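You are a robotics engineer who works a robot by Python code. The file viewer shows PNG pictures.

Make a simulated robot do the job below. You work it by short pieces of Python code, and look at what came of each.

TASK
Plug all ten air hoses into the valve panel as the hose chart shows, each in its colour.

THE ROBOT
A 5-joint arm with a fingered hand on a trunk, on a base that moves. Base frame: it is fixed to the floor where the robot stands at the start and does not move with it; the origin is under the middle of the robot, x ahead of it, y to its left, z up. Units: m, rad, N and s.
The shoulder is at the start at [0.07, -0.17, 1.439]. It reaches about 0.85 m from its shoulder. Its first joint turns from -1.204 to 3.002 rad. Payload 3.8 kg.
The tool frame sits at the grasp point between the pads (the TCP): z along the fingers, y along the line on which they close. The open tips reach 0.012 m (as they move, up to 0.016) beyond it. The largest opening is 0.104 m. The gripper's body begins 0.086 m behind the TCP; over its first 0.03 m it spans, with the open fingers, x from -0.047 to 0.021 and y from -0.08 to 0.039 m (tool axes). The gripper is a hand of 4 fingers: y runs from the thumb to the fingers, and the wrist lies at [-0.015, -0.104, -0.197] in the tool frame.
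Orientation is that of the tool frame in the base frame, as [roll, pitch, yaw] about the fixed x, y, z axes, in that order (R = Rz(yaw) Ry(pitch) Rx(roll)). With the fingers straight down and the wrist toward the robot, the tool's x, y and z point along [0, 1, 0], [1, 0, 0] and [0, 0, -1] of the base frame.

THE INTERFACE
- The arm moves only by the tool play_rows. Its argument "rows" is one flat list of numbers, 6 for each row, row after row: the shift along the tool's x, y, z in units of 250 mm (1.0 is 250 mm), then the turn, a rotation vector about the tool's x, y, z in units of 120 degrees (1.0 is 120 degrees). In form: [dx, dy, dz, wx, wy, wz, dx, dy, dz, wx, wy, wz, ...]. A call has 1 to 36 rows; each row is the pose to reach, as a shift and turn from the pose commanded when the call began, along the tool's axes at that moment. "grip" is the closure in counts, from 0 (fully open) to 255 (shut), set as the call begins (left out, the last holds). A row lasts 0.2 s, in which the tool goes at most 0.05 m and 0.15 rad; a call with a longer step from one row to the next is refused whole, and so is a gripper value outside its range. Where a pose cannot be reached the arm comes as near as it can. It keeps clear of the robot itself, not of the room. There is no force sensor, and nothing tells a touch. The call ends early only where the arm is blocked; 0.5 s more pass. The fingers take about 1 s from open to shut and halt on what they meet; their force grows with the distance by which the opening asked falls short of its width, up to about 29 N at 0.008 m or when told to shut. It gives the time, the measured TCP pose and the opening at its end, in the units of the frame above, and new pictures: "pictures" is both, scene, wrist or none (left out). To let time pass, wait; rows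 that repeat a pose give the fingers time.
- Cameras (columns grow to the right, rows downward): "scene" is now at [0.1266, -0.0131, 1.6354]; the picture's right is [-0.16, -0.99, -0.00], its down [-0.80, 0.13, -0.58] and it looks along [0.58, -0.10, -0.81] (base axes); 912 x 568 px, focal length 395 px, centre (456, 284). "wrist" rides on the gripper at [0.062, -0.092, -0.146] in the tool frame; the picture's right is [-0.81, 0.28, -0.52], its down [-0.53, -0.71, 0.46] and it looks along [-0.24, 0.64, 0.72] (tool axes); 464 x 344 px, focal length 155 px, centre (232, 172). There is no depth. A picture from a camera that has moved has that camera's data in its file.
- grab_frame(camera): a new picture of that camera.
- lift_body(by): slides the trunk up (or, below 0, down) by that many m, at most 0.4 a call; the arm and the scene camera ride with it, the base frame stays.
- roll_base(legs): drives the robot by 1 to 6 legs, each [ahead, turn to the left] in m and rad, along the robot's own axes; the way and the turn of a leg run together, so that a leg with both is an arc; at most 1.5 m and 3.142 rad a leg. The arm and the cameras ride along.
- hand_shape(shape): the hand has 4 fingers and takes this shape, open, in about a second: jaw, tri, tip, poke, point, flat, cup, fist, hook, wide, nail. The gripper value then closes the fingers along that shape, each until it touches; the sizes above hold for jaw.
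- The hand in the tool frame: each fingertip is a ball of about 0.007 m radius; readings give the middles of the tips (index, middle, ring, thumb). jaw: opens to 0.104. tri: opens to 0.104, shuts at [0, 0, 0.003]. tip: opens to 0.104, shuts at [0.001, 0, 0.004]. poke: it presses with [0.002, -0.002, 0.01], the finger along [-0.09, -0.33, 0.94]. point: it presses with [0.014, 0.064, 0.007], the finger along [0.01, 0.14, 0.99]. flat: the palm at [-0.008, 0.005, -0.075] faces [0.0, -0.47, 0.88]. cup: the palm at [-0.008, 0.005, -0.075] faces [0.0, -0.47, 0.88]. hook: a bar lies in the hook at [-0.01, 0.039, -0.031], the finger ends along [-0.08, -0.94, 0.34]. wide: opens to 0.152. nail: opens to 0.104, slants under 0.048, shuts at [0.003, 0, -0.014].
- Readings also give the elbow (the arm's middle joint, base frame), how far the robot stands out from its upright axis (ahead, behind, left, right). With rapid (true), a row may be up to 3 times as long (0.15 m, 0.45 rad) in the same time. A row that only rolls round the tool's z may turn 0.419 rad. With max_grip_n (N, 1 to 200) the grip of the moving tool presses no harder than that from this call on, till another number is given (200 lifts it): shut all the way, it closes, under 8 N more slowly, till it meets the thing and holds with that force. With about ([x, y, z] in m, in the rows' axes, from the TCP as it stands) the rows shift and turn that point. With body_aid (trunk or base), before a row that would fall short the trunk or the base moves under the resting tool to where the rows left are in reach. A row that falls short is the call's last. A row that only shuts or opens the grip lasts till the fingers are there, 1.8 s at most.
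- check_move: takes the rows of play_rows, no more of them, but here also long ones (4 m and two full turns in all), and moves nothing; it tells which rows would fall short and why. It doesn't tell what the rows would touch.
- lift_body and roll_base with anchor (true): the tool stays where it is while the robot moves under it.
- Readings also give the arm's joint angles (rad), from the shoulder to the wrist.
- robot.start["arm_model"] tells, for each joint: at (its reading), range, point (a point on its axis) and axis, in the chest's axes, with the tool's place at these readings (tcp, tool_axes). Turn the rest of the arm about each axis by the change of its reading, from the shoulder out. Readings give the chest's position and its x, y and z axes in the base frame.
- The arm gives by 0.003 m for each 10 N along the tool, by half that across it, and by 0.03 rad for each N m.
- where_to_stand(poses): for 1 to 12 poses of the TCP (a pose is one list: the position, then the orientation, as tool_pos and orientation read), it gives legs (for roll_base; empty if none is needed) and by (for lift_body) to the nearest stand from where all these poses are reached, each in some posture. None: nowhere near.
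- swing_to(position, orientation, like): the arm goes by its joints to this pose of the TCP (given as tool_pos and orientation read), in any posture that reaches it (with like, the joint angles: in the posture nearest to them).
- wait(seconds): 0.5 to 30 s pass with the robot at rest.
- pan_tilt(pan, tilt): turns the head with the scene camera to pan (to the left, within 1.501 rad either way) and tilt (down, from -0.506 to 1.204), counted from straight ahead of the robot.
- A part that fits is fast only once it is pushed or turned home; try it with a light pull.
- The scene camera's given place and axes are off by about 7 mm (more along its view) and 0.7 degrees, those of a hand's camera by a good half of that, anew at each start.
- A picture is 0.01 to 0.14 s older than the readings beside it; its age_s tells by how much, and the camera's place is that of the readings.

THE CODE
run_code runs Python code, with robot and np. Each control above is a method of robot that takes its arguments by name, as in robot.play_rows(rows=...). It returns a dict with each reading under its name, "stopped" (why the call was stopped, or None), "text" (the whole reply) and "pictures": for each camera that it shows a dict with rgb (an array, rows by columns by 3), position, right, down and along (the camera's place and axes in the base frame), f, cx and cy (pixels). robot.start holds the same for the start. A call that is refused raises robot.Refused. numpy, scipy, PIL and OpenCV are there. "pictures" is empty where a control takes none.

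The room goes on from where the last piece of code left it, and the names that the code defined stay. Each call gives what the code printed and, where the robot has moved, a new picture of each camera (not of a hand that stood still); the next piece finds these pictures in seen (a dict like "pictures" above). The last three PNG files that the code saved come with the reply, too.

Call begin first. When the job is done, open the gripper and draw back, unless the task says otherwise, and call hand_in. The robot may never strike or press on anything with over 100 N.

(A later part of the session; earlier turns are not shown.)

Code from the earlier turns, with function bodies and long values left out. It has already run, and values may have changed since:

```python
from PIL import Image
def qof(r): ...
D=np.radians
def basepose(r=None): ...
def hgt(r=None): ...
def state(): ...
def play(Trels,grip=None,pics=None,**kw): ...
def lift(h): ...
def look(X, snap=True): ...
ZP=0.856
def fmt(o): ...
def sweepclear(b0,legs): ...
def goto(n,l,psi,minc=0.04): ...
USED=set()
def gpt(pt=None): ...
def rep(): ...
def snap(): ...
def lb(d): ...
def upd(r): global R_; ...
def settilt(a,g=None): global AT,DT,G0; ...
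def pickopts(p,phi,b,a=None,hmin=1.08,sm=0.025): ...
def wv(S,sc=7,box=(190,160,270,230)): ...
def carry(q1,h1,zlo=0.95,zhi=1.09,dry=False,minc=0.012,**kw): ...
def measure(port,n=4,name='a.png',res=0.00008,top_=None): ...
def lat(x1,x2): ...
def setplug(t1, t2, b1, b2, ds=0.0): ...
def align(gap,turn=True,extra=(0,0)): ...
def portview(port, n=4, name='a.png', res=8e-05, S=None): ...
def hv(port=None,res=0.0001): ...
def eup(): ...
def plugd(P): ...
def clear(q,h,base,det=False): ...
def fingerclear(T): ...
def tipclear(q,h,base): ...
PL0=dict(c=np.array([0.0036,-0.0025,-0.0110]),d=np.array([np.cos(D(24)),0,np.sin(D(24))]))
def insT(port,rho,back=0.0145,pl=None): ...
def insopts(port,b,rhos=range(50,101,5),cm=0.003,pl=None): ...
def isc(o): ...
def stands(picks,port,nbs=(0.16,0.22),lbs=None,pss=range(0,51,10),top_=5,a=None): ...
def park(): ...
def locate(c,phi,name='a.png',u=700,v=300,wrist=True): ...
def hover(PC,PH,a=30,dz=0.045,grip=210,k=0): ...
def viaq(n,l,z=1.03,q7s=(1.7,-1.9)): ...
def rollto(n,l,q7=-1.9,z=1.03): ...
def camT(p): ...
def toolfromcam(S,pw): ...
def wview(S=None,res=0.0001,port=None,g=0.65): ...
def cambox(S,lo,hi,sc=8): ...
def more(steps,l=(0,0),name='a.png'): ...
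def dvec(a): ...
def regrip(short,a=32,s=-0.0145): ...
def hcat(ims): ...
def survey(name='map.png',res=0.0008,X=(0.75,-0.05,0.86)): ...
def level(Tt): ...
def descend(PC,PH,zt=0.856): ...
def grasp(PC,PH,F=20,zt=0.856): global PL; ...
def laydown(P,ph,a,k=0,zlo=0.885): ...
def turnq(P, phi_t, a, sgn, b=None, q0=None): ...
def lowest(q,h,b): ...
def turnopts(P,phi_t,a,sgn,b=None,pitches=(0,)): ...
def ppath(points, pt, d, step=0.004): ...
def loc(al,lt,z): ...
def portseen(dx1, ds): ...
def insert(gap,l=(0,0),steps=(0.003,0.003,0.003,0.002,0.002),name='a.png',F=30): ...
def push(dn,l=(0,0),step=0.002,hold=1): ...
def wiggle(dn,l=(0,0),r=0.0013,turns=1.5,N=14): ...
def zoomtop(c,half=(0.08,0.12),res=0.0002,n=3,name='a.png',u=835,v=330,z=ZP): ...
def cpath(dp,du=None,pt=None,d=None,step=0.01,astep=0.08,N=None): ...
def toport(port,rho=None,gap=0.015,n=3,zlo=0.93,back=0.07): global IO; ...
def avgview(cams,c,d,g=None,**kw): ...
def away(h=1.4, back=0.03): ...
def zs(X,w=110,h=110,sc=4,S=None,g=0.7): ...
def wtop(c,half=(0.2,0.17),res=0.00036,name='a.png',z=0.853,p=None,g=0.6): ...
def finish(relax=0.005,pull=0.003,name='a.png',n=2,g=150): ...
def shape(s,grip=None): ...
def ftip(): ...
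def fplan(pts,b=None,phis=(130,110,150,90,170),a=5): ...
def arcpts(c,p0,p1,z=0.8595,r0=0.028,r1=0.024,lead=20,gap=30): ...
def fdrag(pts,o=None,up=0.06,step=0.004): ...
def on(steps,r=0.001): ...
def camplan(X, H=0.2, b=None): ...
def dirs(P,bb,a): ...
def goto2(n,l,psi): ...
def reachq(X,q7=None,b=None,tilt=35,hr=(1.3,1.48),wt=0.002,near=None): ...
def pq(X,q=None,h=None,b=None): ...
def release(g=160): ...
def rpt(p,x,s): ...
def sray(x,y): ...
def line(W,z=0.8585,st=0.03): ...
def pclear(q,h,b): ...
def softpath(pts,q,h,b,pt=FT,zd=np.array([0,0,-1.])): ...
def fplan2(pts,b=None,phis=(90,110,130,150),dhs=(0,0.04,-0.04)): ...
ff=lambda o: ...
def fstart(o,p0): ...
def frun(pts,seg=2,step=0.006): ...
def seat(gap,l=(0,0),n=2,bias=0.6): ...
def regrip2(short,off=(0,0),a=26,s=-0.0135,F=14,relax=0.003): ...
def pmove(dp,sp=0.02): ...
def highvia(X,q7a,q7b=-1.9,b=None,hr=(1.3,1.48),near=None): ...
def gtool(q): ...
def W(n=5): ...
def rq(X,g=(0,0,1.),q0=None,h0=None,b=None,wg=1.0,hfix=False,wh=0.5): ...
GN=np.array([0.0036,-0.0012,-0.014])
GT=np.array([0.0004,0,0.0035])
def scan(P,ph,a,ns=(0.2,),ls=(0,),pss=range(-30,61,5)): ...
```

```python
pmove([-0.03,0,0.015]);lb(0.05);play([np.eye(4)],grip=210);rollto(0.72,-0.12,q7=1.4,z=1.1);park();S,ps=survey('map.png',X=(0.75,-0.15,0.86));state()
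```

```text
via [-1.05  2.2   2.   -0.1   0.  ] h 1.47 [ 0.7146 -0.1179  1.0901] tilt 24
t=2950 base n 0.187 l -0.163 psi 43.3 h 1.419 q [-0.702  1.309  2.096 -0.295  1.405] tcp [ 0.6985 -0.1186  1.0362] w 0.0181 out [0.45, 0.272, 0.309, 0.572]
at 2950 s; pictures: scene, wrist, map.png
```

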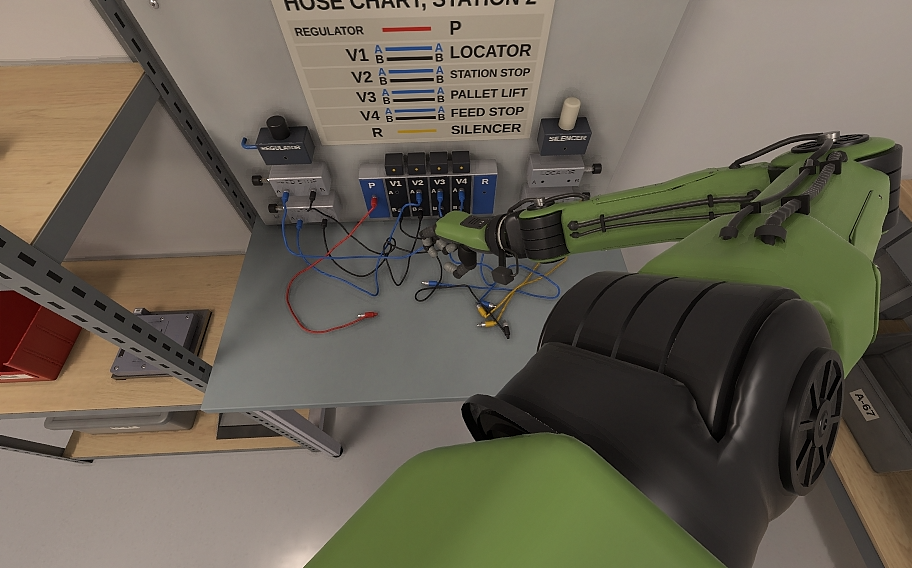

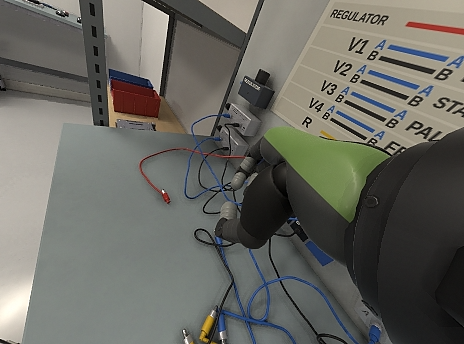

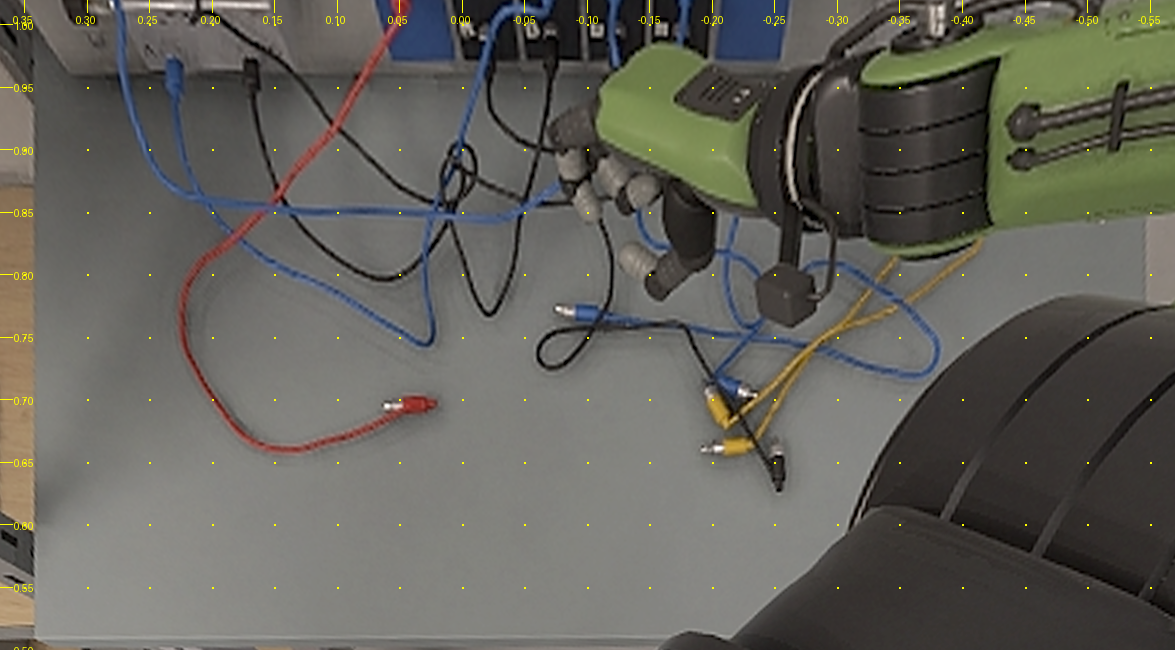

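```python
zoomtop((0.71,-0.22),half=(0.10,0.16),res=0.00027,n=3,u=500,v=300)
print(GN,GT,PL0)
```

```text
[ 0.0036 -0.0012 -0.014 ] [0.0004 0.     0.0035] {'c': array([ 0.0036, -0.0025, -0.011 ]), 'd': array([0.9135, 0.    , 0.4067])}
at 2953 s; pictures: scene, wrist, a.png
```

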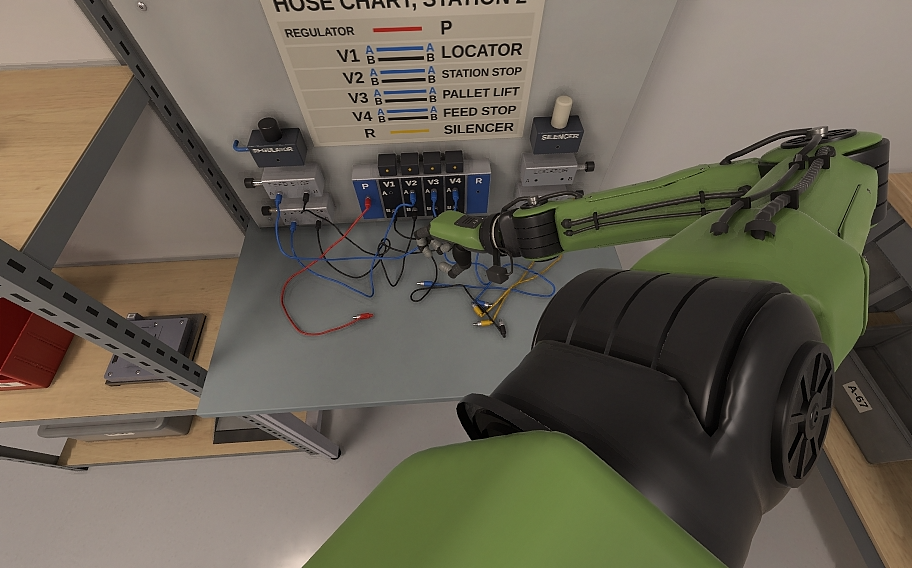

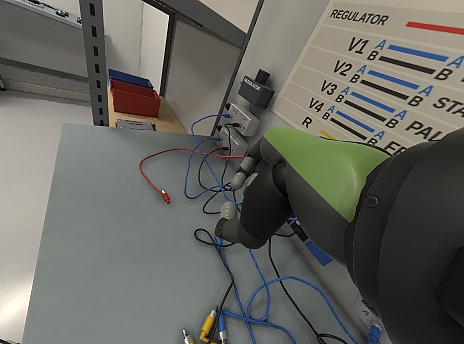

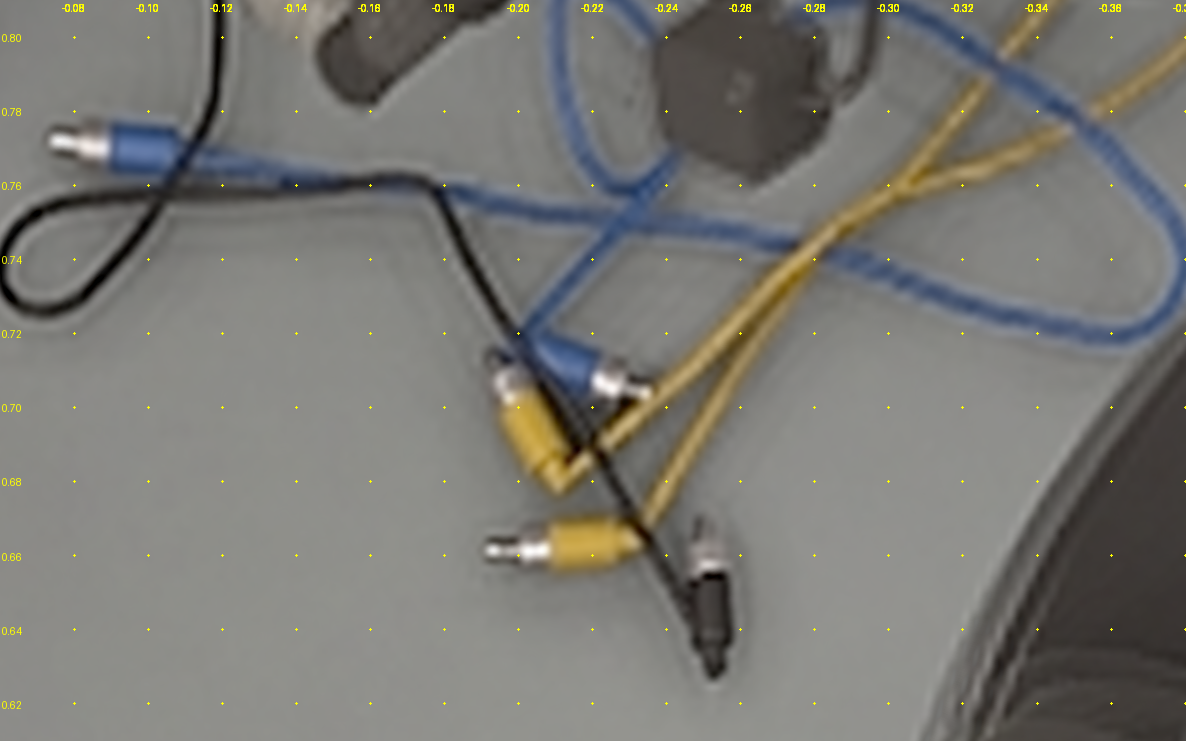

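```python
settilt(10,GT)
b=basepose()
for bb in [b,(b[0],b[1],D(30)),(b[0],b[1],D(15))]:
    print(np.degrees(bb[2]))
    for P in [(0.645,-0.251),(0.661,-0.218),(0.58,-0.05),(0.58,0.05),(0.58,-0.15),(0.58,-0.3)]:
        print(P,[ph for ph in range(-120,240,15) if pickopts(np.array([P[0],P[1],ZP]),D(ph),bb,D(10))])
settilt(30,GN)
```

```text
43.261562220279075
(0.645, -0.251) [45, 60, 120, 135, 150]
(0.661, -0.218) [60, 75, 105, 120, 135, 150, 165, 180]
(0.58, -0.05) [180, 195]
(0.58, 0.05) []
(0.58, -0.15) [135, 150, 165, 180, 195]
(0.58, -0.3) [135]
29.999999999999996
(0.645, -0.251) [75, 105, 120, 135, 150, 165, 180, 195, 210]
(0.661, -0.218) [75, 105, 120, 135, 150, 165, 180, 195, 210, 225]
(0.58, -0.05) []
(0.58, 0.05) []
(0.58, -0.15) [165, 180, 195]
(0.58, -0.3) [105, 120, 135, 150]
14.999999999999998
(0.645, -0.251) [120, 135]
(0.661, -0.218) []
(0.58, -0.05) []
(0.58, 0.05) []
(0.58, -0.15) []
(0.58, -0.3) [75, 120, 135, 150, 165, 180, 195]
at 2953 s; pictures: none, as the robot has not moved
```

```python
b=basepose();goto2(b[0],b[1],30);shape('tip',195);settilt(10,GT)
PC=np.array([0.645,-0.2505,ZP]);PH=188
hover(PC,PH,a=10,dz=0.04,grip=195);rep()
locate(PC,5,u=600,v=330)
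```

```text
t=2954 base n 0.187 l -0.162 psi 30.2 h 1.419 q [-0.7    1.302  2.1   -0.305  1.405] tcp [ 0.6962 -0.2349  1.0351] w 0.0181 out [0.451, 0.272, 0.309, 0.572]
q=[-1.    2.09  1.85  0.49  1.16] h=1.236 c=0.068 m=0.157 s=0.112
G [ 0.6436 -0.2488  0.8976] phi -172.1 pitch 0.1 ytilt 0.1 h 1.274 w 0.0240 tips [-0.0004  0.0189  0.0043 -0.0001 -0.0213  0.0031] tipz [0.8967 0.8979]
at 2964 s; pictures: scene, wrist, a.png
```

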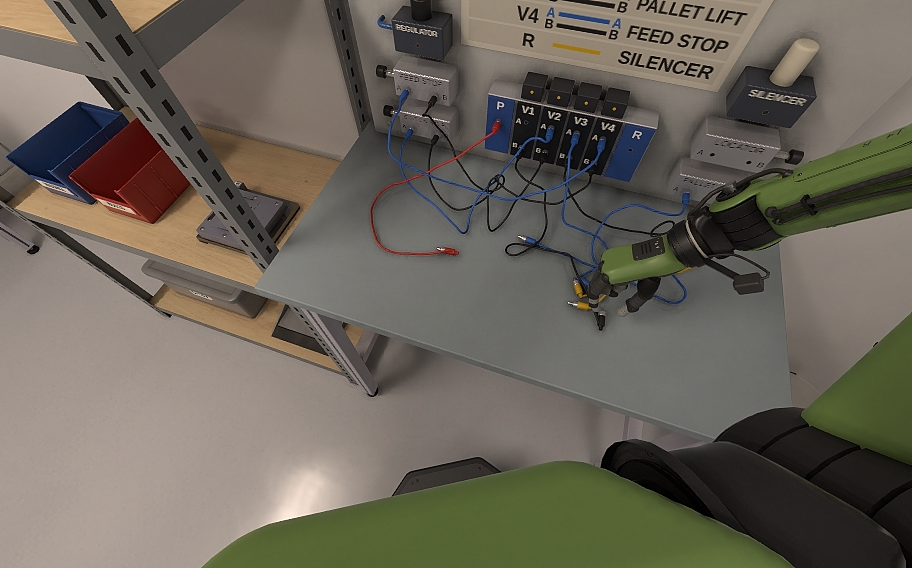

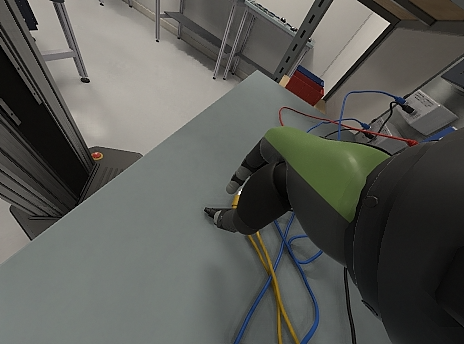

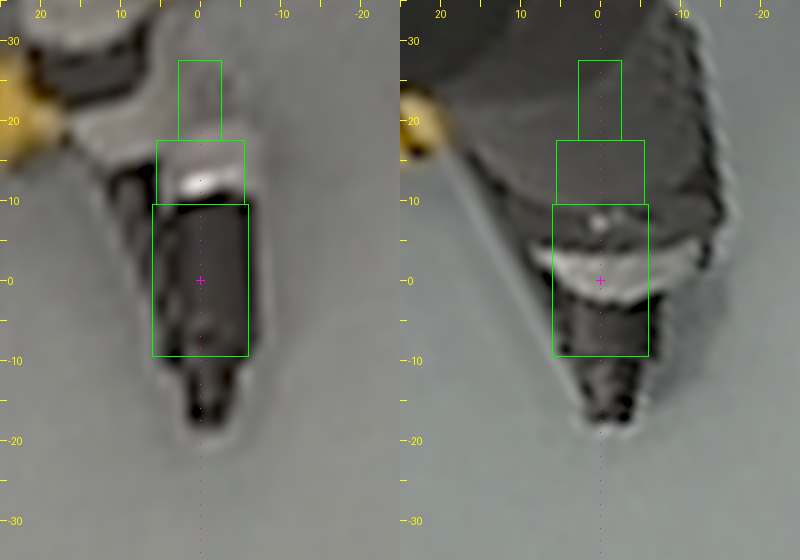

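```python
print(np.array(R_['fingertips']));print([np.round(gpt(np.array(t)),4) for t in R_['fingertips']])
for a in (20,30,40): print(a,[fmt(o) for o in pickopts(PC,D(188),basepose(),D(a))])
```

```text
[[-0.0004  0.0189  0.0043]
 [-0.0084 -0.0034 -0.047 ]
 [-0.0252 -0.0069 -0.055 ]
 [-0.0001 -0.0213  0.0031]]
[array([ 0.6415, -0.2303,  0.8962]), array([ 0.6613, -0.2502,  0.9453]), array([ 0.6795, -0.2512,  0.9502]), array([ 0.647 , -0.2702,  0.8974])]
20 ['q=[-0.98  2.16  1.75  0.73  1.32] h=1.203 c=0.063 m=0.17 s=0.11']
30 ['q=[-0.95  2.2   1.67  0.98  1.48] h=1.159 c=0.058 m=0.206 s=0.101']
40 ['q=[-0.86  2.23  1.59  1.24  1.65] h=1.093 c=0.049 m=0.289 s=0.075']
at 2964 s; pictures: none, as the robot has not moved
```

```python
PC=np.array([0.645,-0.251,ZP]);print(grasp(PC,188,F=12,zt=0.858));lb(0.05);Image.fromarray(zs(gpt(),sc=3)).save('b.png')
```

```text
G [ 0.6458 -0.2514  0.8594] phi -172.1 pitch 0.1 ytilt -0.1 h 1.236 w 0.0264 tips [-0.0004  0.0189  0.0043  0.0009 -0.0212  0.0024] tipz [0.8584 0.8606]
G [ 0.6454 -0.25    0.8601] phi -172.0 pitch 0.1 ytilt 0.0 h 1.236 w 0.0003 tips [ 0.0007  0.0075  0.0047 -0.0002 -0.0163  0.0045] tipz [0.859 0.859]
G [ 0.6457 -0.2523  0.8898] phi -172.1 pitch 0.2 ytilt 0.1 h 1.268 w 0.0000 tips [ 0.0018  0.0035  0.0048  0.0004 -0.0108  0.0038] tipz [0.8888 0.8895]
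False
at 2973 s; pictures: scene, wrist, a.png, b.png
```

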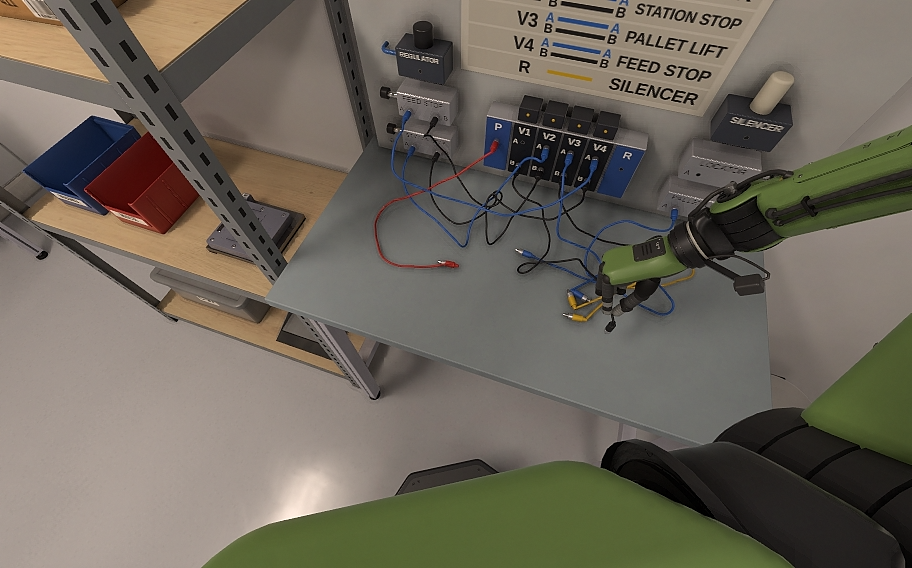

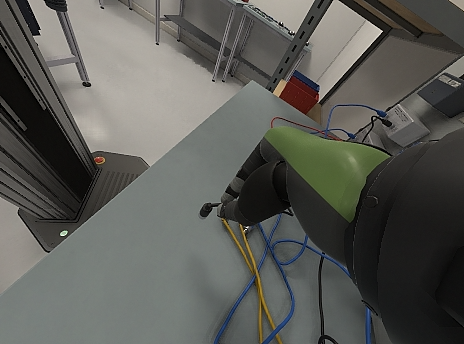

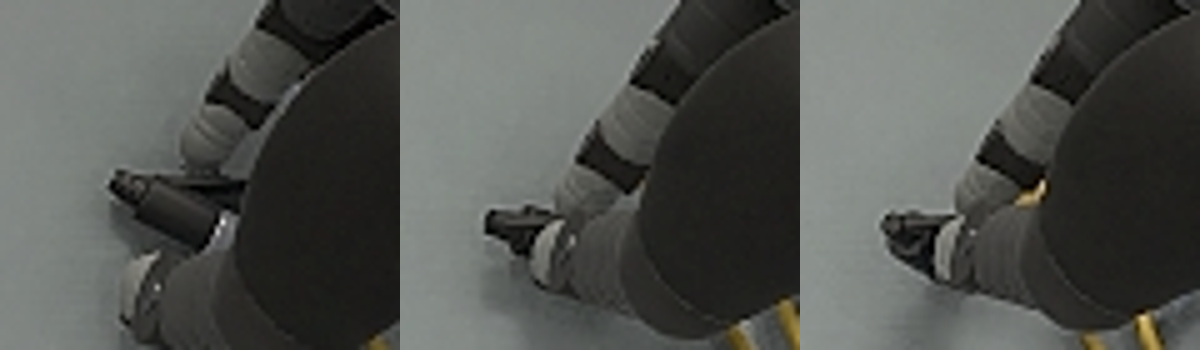

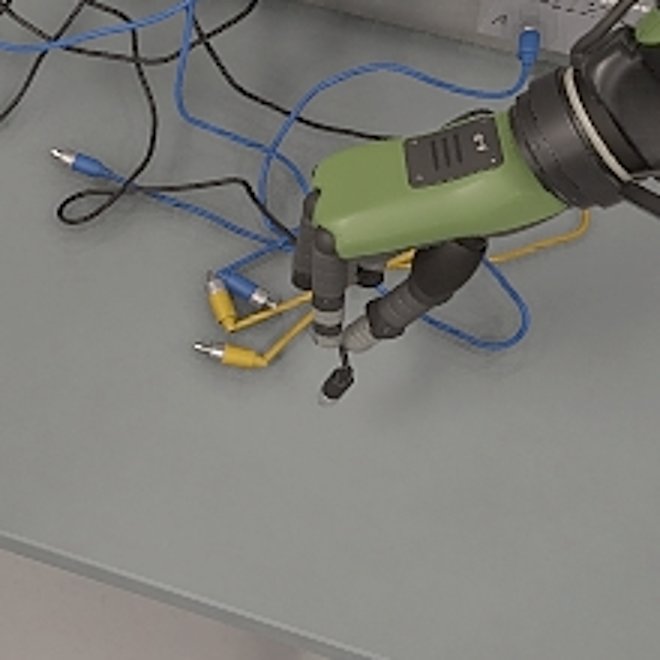

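```python
lb(0.05);b=basepose()
for ps_ in (50,55,60,65):
    bb=(b[0],b[1],D(ps_));print(ps_,sweepclear(b,[[0,D(ps_)-b[2]]]))
    for P in [(0.60,-0.05),(0.60,0.0),(0.6,0.04),(0.64,-0.03)]:
        print('  ',P,[ph for ph in range(90,270,15) if pickopts(np.array([P[0],P[1],ZP]),D(ph),bb,D(10))],[ph for ph in range(90,270,15) if pickopts(np.array([P[0],P[1],ZP]),D(ph),bb,D(30))])
```

```text
50 0.13739619746498932
   (0.6, -0.05) [150, 165, 180, 195, 210, 225, 240] [120, 135, 150, 165, 180, 195, 210]
   (0.6, 0.0) [165, 180, 195] [135, 150, 165, 180]
   (0.6, 0.04) [] [150]
   (0.64, -0.03) [105, 135, 150, 165, 180, 195, 210, 225, 240] [90, 120, 135, 150, 165, 180]
55 0.13739619746498932
   (0.6, -0.05) [150, 165, 180, 195, 210, 225, 240] [120, 135, 150, 165, 180, 195, 210, 225]
   (0.6, 0.0) [150, 165, 180, 195, 210, 225, 240] [135, 150, 165, 180, 195]
   (0.6, 0.04) [165, 180, 195, 210] [135, 150, 165, 180]
   (0.64, -0.03) [135, 150, 165, 180, 195, 210, 225, 240] [120, 135, 150, 165, 180, 195, 210, 225]
60 0.13739619746498932
   (0.6, -0.05) [135, 150, 165, 180, 195] [120, 135, 150, 165, 180, 195, 210]
   (0.6, 0.0) [150, 165, 180, 195, 210, 225, 240, 255] [120, 135, 150, 165, 180, 195, 210, 225, 240]
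   (0.6, 0.04) [150, 165, 180, 195, 210, 225, 240] [135, 150, 165, 180, 195]
   (0.64, -0.03) [90, 105, 120, 135, 150, 165, 180, 195, 210, 225] [120, 135, 150, 165, 180, 195, 210, 225]
65 0.13739619746498932
   (0.6, -0.05) [135, 150, 165, 180] [120, 135, 150, 165, 180]
   (0.6, 0.0) [135, 150, 165, 180, 195, 210, 225] [120, 135, 150, 165, 180, 195, 210, 225]
   (0.6, 0.04) [120, 150, 165, 180, 195, 210, 225, 240, 255] [120, 135, 150, 165, 180, 195, 210, 225, 240]
   (0.64, -0.03) [90, 105, 135, 150, 165, 180, 195] [120, 135, 150, 165, 180, 195]
at 2974 s; pictures: scene, wrist
```

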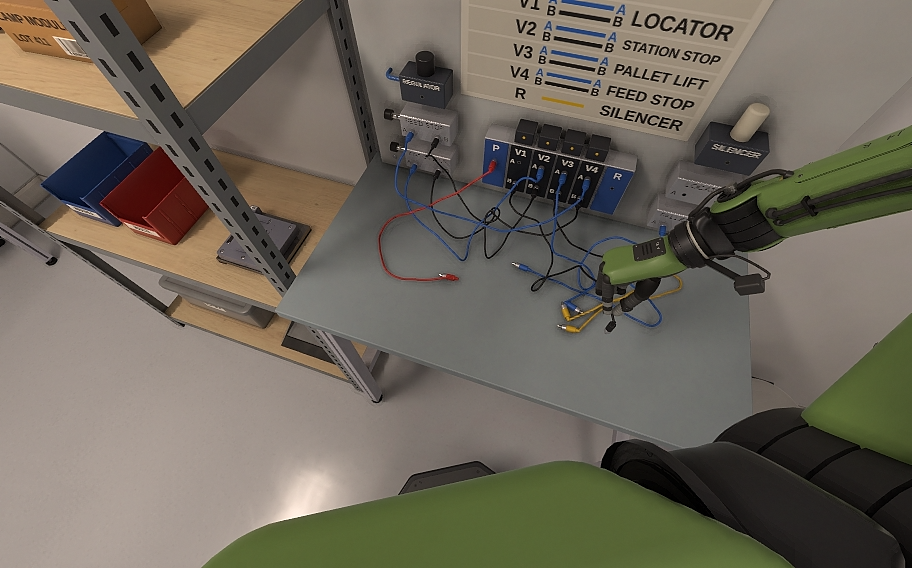

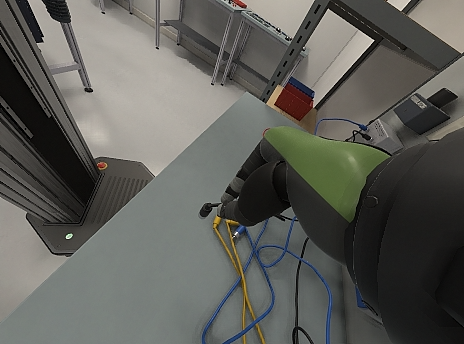

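```python
b=basepose();q=qof(R_);print([(ps_,clear(q,hgt(),(b[0],b[1],D(ps_)),True)) for ps_ in range(30,70,5)])
if min(clear(q,hgt(),(b[0],b[1],D(ps_))) for ps_ in range(30,66,5))>0.04:
    goto(b[0],b[1],63);look((0.68,-0.05,0.86));rep()
```

```text
[(30, (0.1642, 'siltop', 8)), (35, (0.1518, 'sil', 4)), (40, (0.1526, 'sil', 4)), (45, (0.165, 'sol', 4)), (50, (0.1625, 'sol', 4)), (55, (0.1645, 'sol', 4)), (60, (0.17, 'sol', 4)), (65, (0.1791, 'sol', 4))]
t=2976 base n 0.188 l -0.163 psi 63.0 h 1.369 q [-0.997  2.084  1.85   0.499  1.159] tcp [0.621  0.0106 0.9939] w 0.0 out [0.419, 0.272, 0.309, 0.539]
G [0.6203 0.01   0.9905] phi -139.2 pitch 0.0 ytilt 0.1 h 1.369 w 0.0000 tips [ 0.0018  0.0035  0.0048  0.0012 -0.0106  0.0038] tipz [0.9895 0.9904]
at 2978 s; pictures: scene, wrist
```

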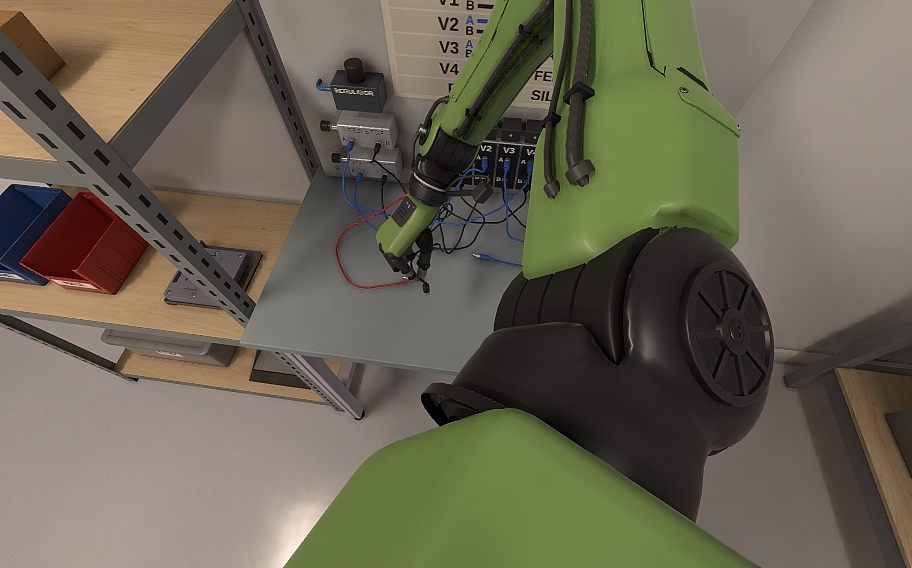

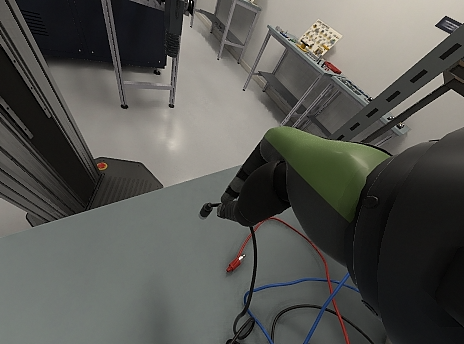

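```python
o=pickopts(np.array([0.595,-0.01,ZP]),D(185),basepose())[0];print(fmt(o))
assert carry(o['q'],o['h']+0.06,zlo=0.91,zhi=1.02,sp=0.025,sr=0.1)
lb(0.897-gpt()[2]);i0=wv(snap(),4,(170,160,270,260))
pmove([0.012,0,-0.008],sp=0.006);pmove([0.012,0,-0.012],sp=0.006);lb(0.864-gpt()[2]);rep();i1=wv(snap(),4,(170,160,270,260))
Image.fromarray(np.hstack([i0,i1])).save('a.png')
```

```text
q=[-0.99  1.73  2.09 -0.06  1.36] h=1.274 c=0.066 m=0.164 s=0.103
G [ 0.6175 -0.0099  0.8638] phi 160.2 pitch 4.0 ytilt 7.4 h 1.302 w 0.0000 tips [ 0.0018  0.0035  0.0048  0.0002 -0.0122  0.0038] tipz [0.8634 0.8619]
at 2985 s; pictures: scene, wrist, a.png
```

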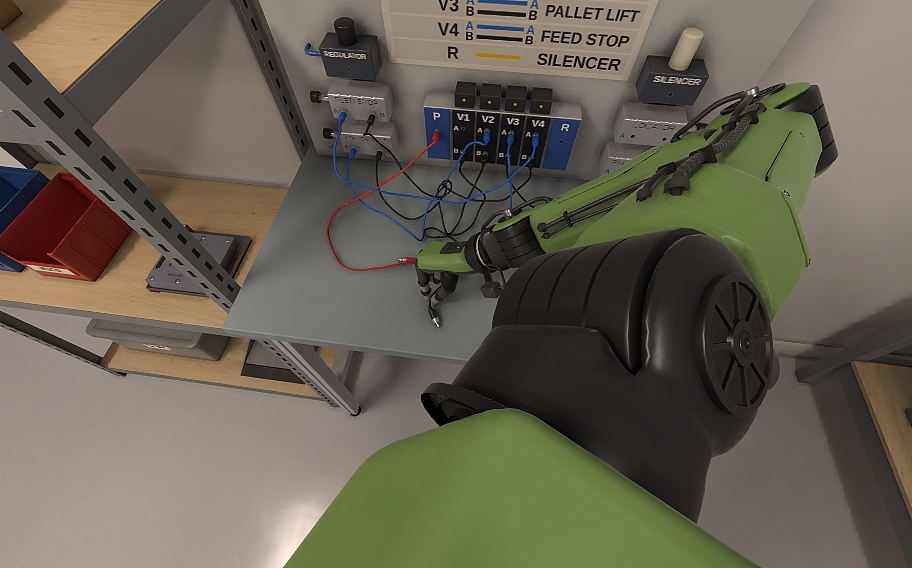

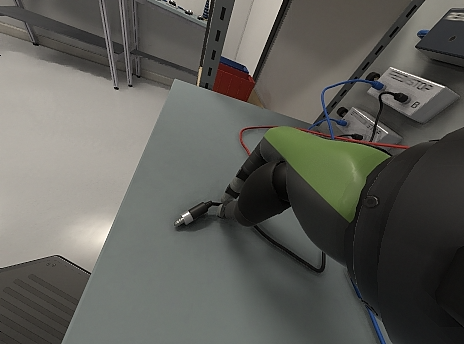

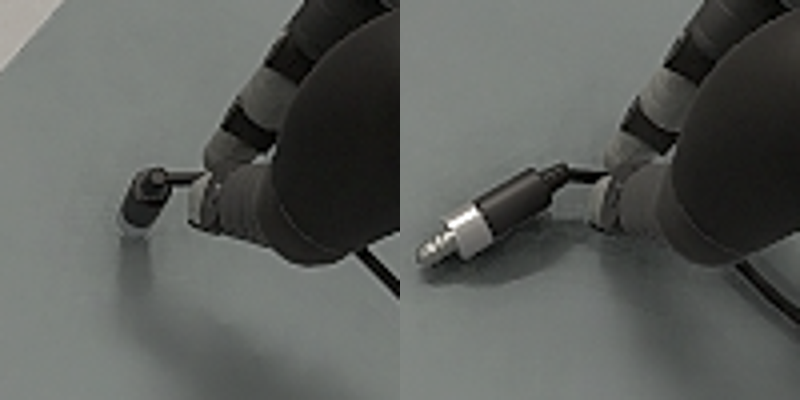

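```python
lb(-0.003);play([np.eye(4)],grip=200);lb(0.13);b=basepose();park();goto2(b[0],b[1],32);S,ps=survey('map.png',X=(0.72,-0.12,0.86))
```

```text
t=2992 base n 0.188 l -0.164 psi 32.1 h 1.430 q [-0.7    1.295  2.101 -0.302  1.395] tcp [ 0.6966 -0.2171  1.0447] w 0.0238 out [0.437, 0.272, 0.309, 0.571]
at 2994 s; pictures: scene, wrist, map.png
```

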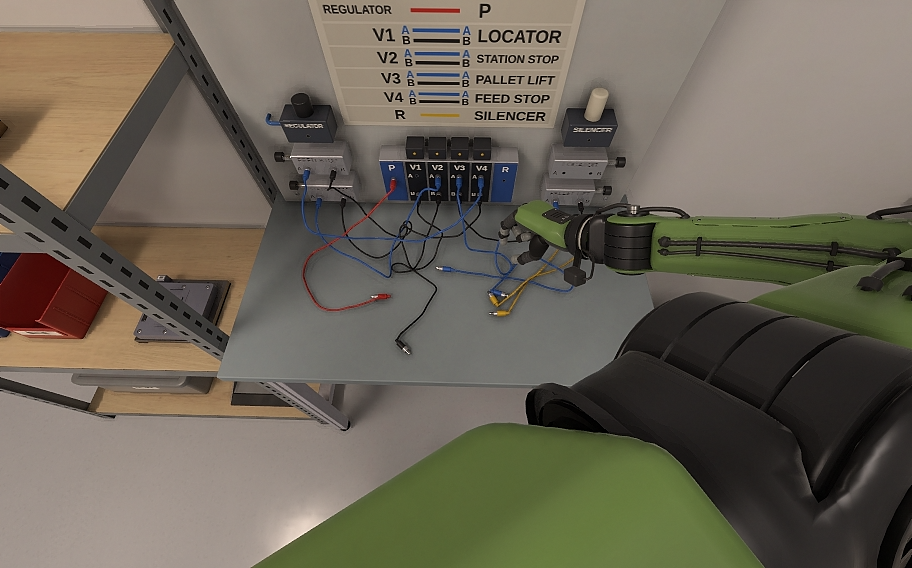

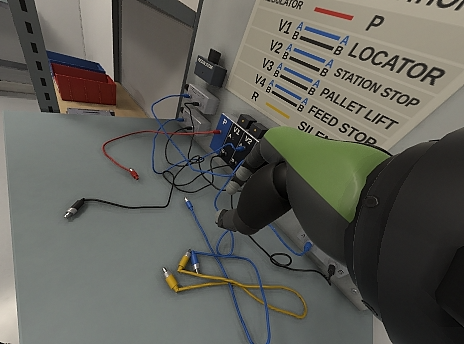

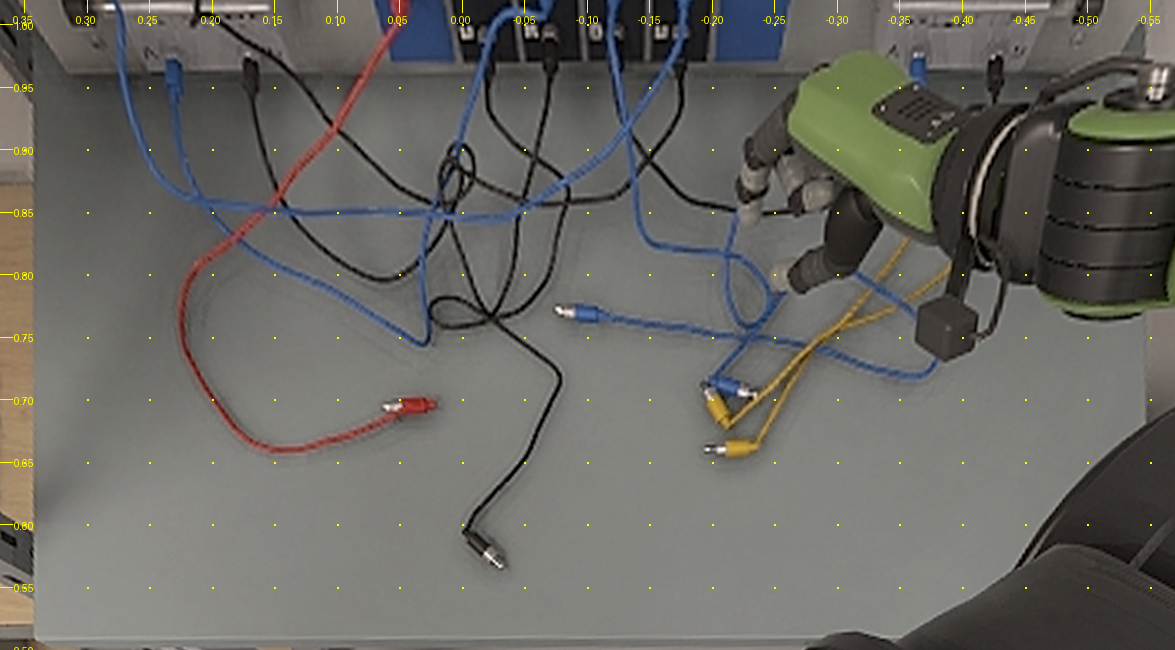

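```python
U0=set(USED)
for extra in ([],['LA'],['LA','LB']):
    USED.clear();USED.update(U0|set(extra))
    for bb in [(0.22,-0.13,D(43)),(0.21,-0.195,D(43)),(0.21,-0.10,D(30))]:
        print(extra,np.round(bb,2),[(o['rho'],round(o['c'],3),round(o['fc'],3),round(float(o['s']),2)) for o in insopts('R',bb,range(50,96,10))])
USED.clear();USED.update(U0)
for port in ['LA','LB','V1A','SIL']:
    for bb in [(0.21,-0.165,D(20)),(0.21,-0.165,D(30)),(0.21,-0.165,D(40)),(0.24,-0.14,D(55)),(0.24,-0.14,D(65))]:
        print(port,np.round(bb,2),[(o['rho'],round(o['c'],3),round(o['fc'],3),round(float(o['s']),2)) for o in insopts(port,bb,range(50,106,10))])
```

```text
[] [ 0.22 -0.13  0.75] [(70, 0.006, 0.035, 0.11), (80, 0.006, 0.038, 0.11), (90, 0.006, 0.04, 0.11)]
[] [ 0.21 -0.2   0.75] [(60, 0.019, 0.031, 0.11), (70, 0.006, 0.035, 0.11), (80, 0.006, 0.038, 0.11), (90, 0.006, 0.04, 0.11)]
[] [ 0.21 -0.1   0.52] [(60, 0.019, 0.031, 0.1), (70, 0.006, 0.035, 0.1), (80, 0.006, 0.038, 0.1), (90, 0.006, 0.04, 0.09)]
['LA'] [ 0.22 -0.13  0.75] [(70, 0.006, 0.035, 0.11), (80, 0.006, 0.038, 0.11), (90, 0.006, 0.04, 0.11)]
['LA'] [ 0.21 -0.2   0.75] [(60, 0.019, 0.031, 0.11), (70, 0.006, 0.035, 0.11), (80, 0.006, 0.038, 0.11), (90, 0.006, 0.04, 0.11)]
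['LA'] [ 0.21 -0.1   0.52] [(60, 0.019, 0.031, 0.1), (70, 0.006, 0.035, 0.1), (80, 0.006, 0.038, 0.1), (90, 0.006, 0.04, 0.09)]
['LA', 'LB'] [ 0.22 -0.13  0.75] [(70, 0.006, 0.035, 0.11), (80, 0.006, 0.038, 0.11), (90, 0.006, 0.04, 0.11)]
['LA', 'LB'] [ 0.21 -0.2   0.75] [(60, 0.019, 0.031, 0.11), (70, 0.006, 0.035, 0.11), (80, 0.006, 0.038, 0.11), (90, 0.006, 0.04, 0.11)]
['LA', 'LB'] [ 0.21 -0.1   0.52] [(60, 0.019, 0.031, 0.1), (70, 0.006, 0.035, 0.1), (80, 0.006, 0.038, 0.1), (90, 0.006, 0.04, 0.09)]
LA [ 0.21 -0.16  0.35] [(60, 0.022, 0.046, 0.09), (70, 0.023, 0.041, 0.08)]
LA [ 0.21 -0.16  0.52] [(60, 0.022, 0.046, 0.1), (70, 0.023, 0.041, 0.1), (80, 0.023, 0.037, 0.1), (90, 0.021, 0.033, 0.09), (100, 0.021, 0.026, 0.09)]
LA [ 0.21 -0.16  0.7 ] [(60, 0.022, 0.046, 0.1), (70, 0.023, 0.041, 0.1), (80, 0.023, 0.037, 0.1), (90, 0.021, 0.033, 0.1), (100, 0.021, 0.026, 0.11)]
LA [ 0.24 -0.14  0.96] []
LA [ 0.24 -0.14  1.13] []
LB [ 0.21 -0.16  0.35] [(60, 0.025, 0.05, 0.09), (70, 0.029, 0.048, 0.08), (80, 0.03, 0.042, 0.06)]
LB [ 0.21 -0.16  0.52] [(60, 0.025, 0.05, 0.1), (70, 0.029, 0.048, 0.09), (80, 0.03, 0.042, 0.09), (90, 0.033, 0.033, 0.09), (100, 0.033, 0.026, 0.09)]
LB [ 0.21 -0.16  0.7 ] [(70, 0.029, 0.048, 0.1), (80, 0.03, 0.042, 0.1), (90, 0.033, 0.033, 0.1), (100, 0.033, 0.026, 0.1)]
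LB [ 0.24 -0.14  0.96] []
LB [ 0.24 -0.14  1.13] []
V1A [ 0.21 -0.16  0.35] []
V1A [ 0.21 -0.16  0.52] []
V1A [ 0.21 -0.16  0.7 ] [(70, 0.009, 0.005, 0.09), (80, 0.006, 0.006, 0.08)]
V1A [ 0.24 -0.14  0.96] [(70, 0.009, 0.005, 0.09)]
V1A [ 0.24 -0.14  1.13] []
SIL [ 0.21 -0.16  0.35] [(60, 0.031, 0.05, 0.09), (70, 0.027, 0.05, 0.08), (80, 0.025, 0.05, 0.06)]
SIL [ 0.21 -0.16  0.52] [(60, 0.031, 0.05, 0.1), (70, 0.027, 0.05, 0.1), (80, 0.025, 0.05, 0.09), (90, 0.024, 0.05, 0.09), (100, 0.026, 0.05, 0.09)]
SIL [ 0.21 -0.16  0.7 ] [(80, 0.025, 0.05, 0.1), (90, 0.024, 0.05, 0.1), (100, 0.026, 0.05, 0.1)]
SIL [ 0.24 -0.14  0.96] []
SIL [ 0.24 -0.14  1.13] []
at 2994 s; pictures: none, as the robot has not moved
```

```python
PC=np.array([0.661,-0.206,ZP]);PH=104
for a in (0,10,20,30): print(a,[[fmt(o) for o in pickopts(PC,D(ph),basepose(),D(a))][:1] for ph in (95,104)])
hover(PC,PH,a=10,dz=0.04,grip=208);rep()
locate((0.661,-0.218),92,u=600,v=330)
```

```text
0 [['q=[-0.32  0.43  2.18 -1.32  0.73] h=1.316 c=0.066 m=0.329 s=0.034'], []]
10 [[], ['q=[-0.93  2.01  2.42 -0.91  2.37] h=1.207 c=0.066 m=0.098 s=0.047']]
20 [['q=[-0.85  1.75  2.42 -0.88  2.33] h=1.203 c=0.063 m=0.096 s=0.043'], ['q=[-0.84  1.68  2.33 -0.69  2.14] h=1.219 c=0.063 m=0.182 s=0.053']]
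30 [['q=[-0.78  1.38  2.29 -0.64  2.07] h=1.23 c=0.058 m=0.222 s=0.047'], ['q=[-0.81  1.45  2.21 -0.44  2.02] h=1.238 c=0.058 m=0.308 s=0.065']]
q=[-0.93  2.01  2.42 -0.91  2.37] h=1.209 c=0.068 m=0.098 s=0.047
G [ 0.6603 -0.2058  0.8973] phi 104.2 pitch 0.0 ytilt 0.0 h 1.248 w 0.0181 tips [ 0.0001  0.0173  0.004  -0.0002 -0.0173  0.0024] tipz [0.8968 0.8983]
at 3001 s; pictures: scene, wrist, a.png
```

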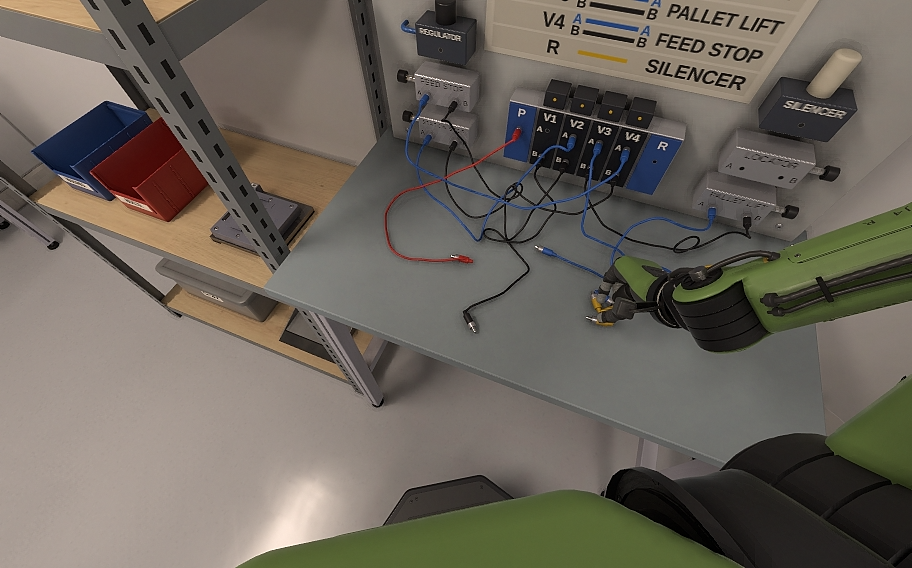

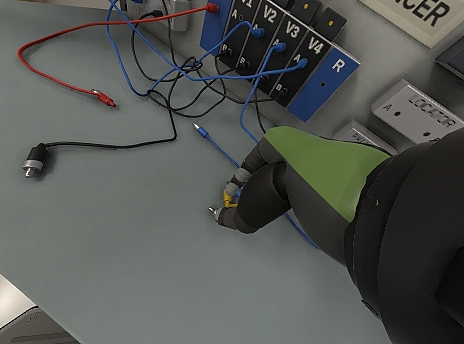

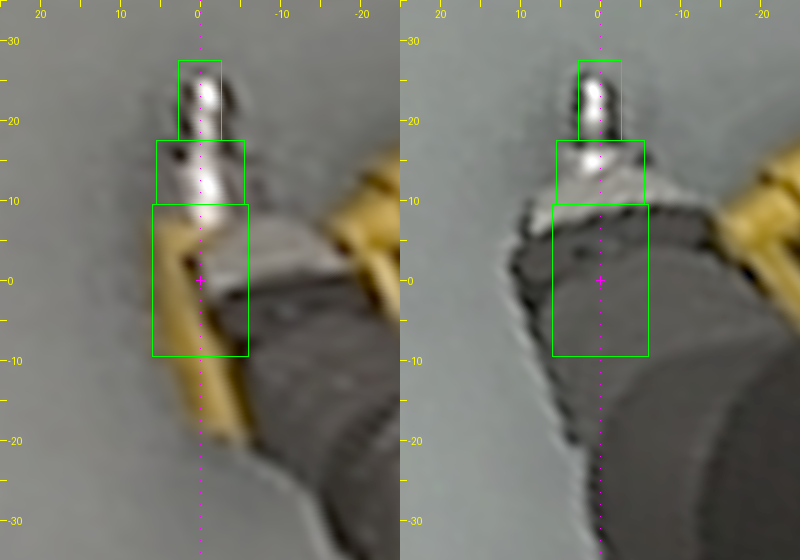

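```python
PC=np.array([0.6595,-0.2075,ZP]);print(grasp(PC,104,F=12,zt=0.8575));lb(0.05);Image.fromarray(zs(gpt(),sc=3)).save('b.png')
```

```text
G [ 0.6602 -0.2062  0.8578] phi 103.7 pitch -0.4 ytilt 0.3 h 1.207 w 0.0184 tips [ 0.0005  0.0164  0.0028 -0.0011 -0.0177  0.003 ] tipz [0.8586 0.858 ]
G [ 0.658  -0.2055  0.8596] phi 103.9 pitch -0.2 ytilt 0.1 h 1.208 w 0.0013 tips [ 0.001   0.01    0.0053 -0.0024 -0.0137  0.0046] tipz [0.858 0.858]
G [ 0.6599 -0.2075  0.8886] phi 103.9 pitch -0.3 ytilt 0.1 h 1.242 w 0.0053 tips [ 0.0017  0.0093  0.0045 -0.0013 -0.0116  0.0029] tipz [0.8879 0.8889]
True
at 3008 s; pictures: scene, wrist, a.png, b.png
```

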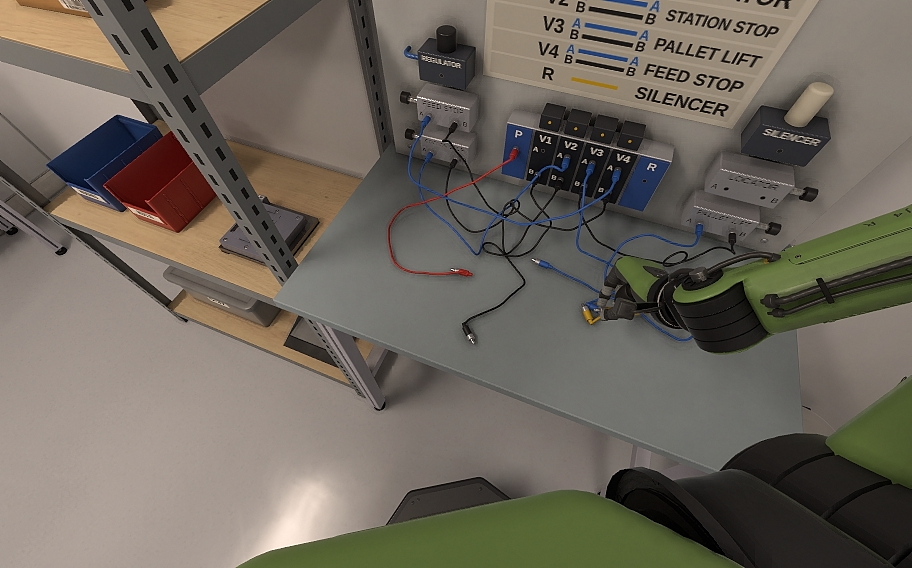

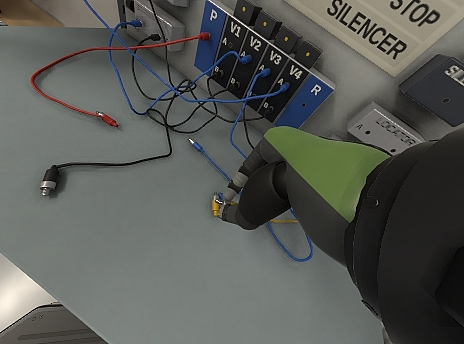

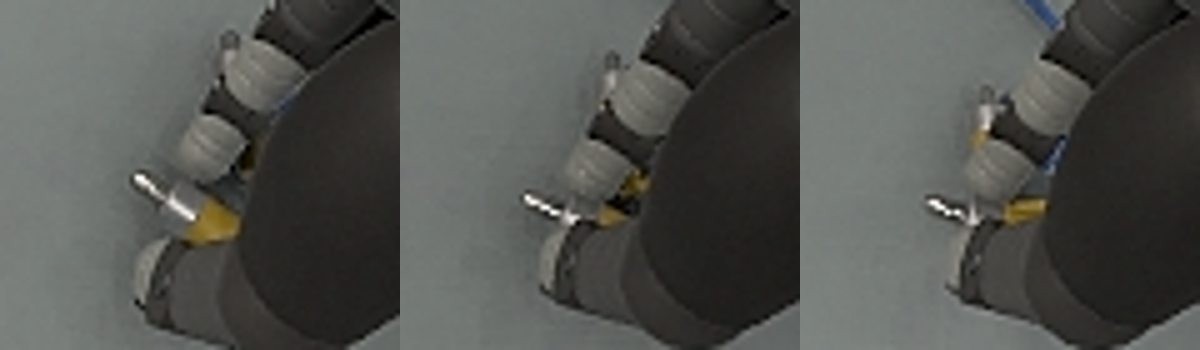

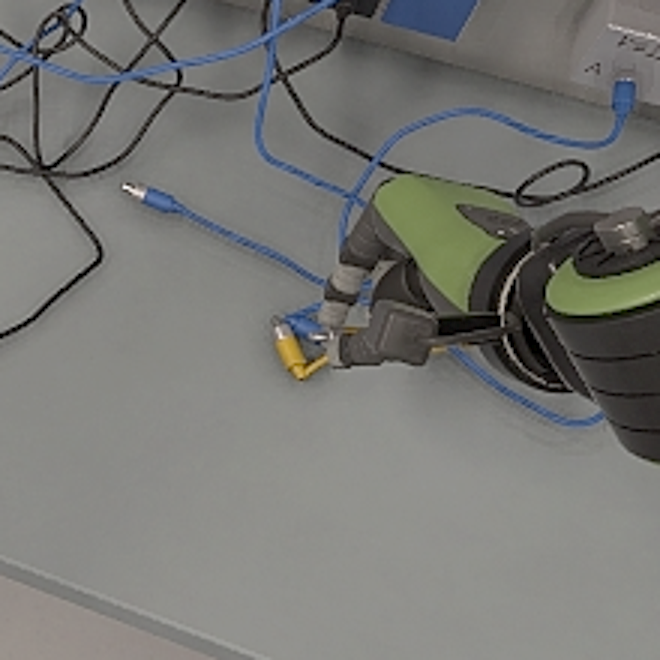

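```python
lb(0.08);i0=zs((0.72,-0.28,0.9),w=130,h=110,sc=2);lift(1.47);rep();i1=zs((0.72,-0.28,0.95),w=130,h=110,sc=2)
Image.fromarray(np.hstack([i0,i1])).save('a.png')
W=[];q0=qof(R_);h0=hgt()
for X in [(0.64,-0.22,1.18),(0.63,-0.23,1.26),(0.62,-0.24,1.34),(0.62,-0.25,1.42),(0.62,-0.26,1.49)]:
    q0,h0=rq(X,g=(-0.4,0,1),q0=q0,h0=h0,wg=0.3,hfix=True);W.append(q0)
```

```text
G [ 0.6607 -0.2071  1.1196] phi 103.9 pitch -0.3 ytilt 0.1 h 1.471 w 0.0053 tips [ 0.0017  0.0093  0.0045 -0.0032 -0.0124  0.0027] tipz [1.1189 1.1198]
rq [-0.8   1.94  2.43 -0.69  1.3 ] h 1.47 [ 0.664 -0.193  1.144] g [ 0.3  -0.02  0.95] s 0.056 m 0.09 phi 156
rq [-0.66  1.95  2.5  -0.81  1.2 ] h 1.47 [ 0.689 -0.176  1.198] g [ 0.47 -0.09  0.88] s 0.045 m 0.01 phi 156
rq [-0.48  1.9   2.6  -1.14  1.19] h 1.47 [ 0.728 -0.188  1.279] g [ 0.62 -0.26  0.74] s 0.027 m -0.09 phi 133
rq [-0.27  1.91  2.66 -1.52  1.21] h 1.47 [ 0.763 -0.23   1.393] g [ 0.7  -0.5   0.51] s 0.018 m -0.15 phi 94
rq [-0.57  2.53  2.62 -2.11  0.95] h 1.47 [ 0.764 -0.247  1.506] g [ 0.94 -0.15 -0.32] s 0.009 m -0.10 phi -22
at 3012 s; pictures: scene, wrist, a.png
```

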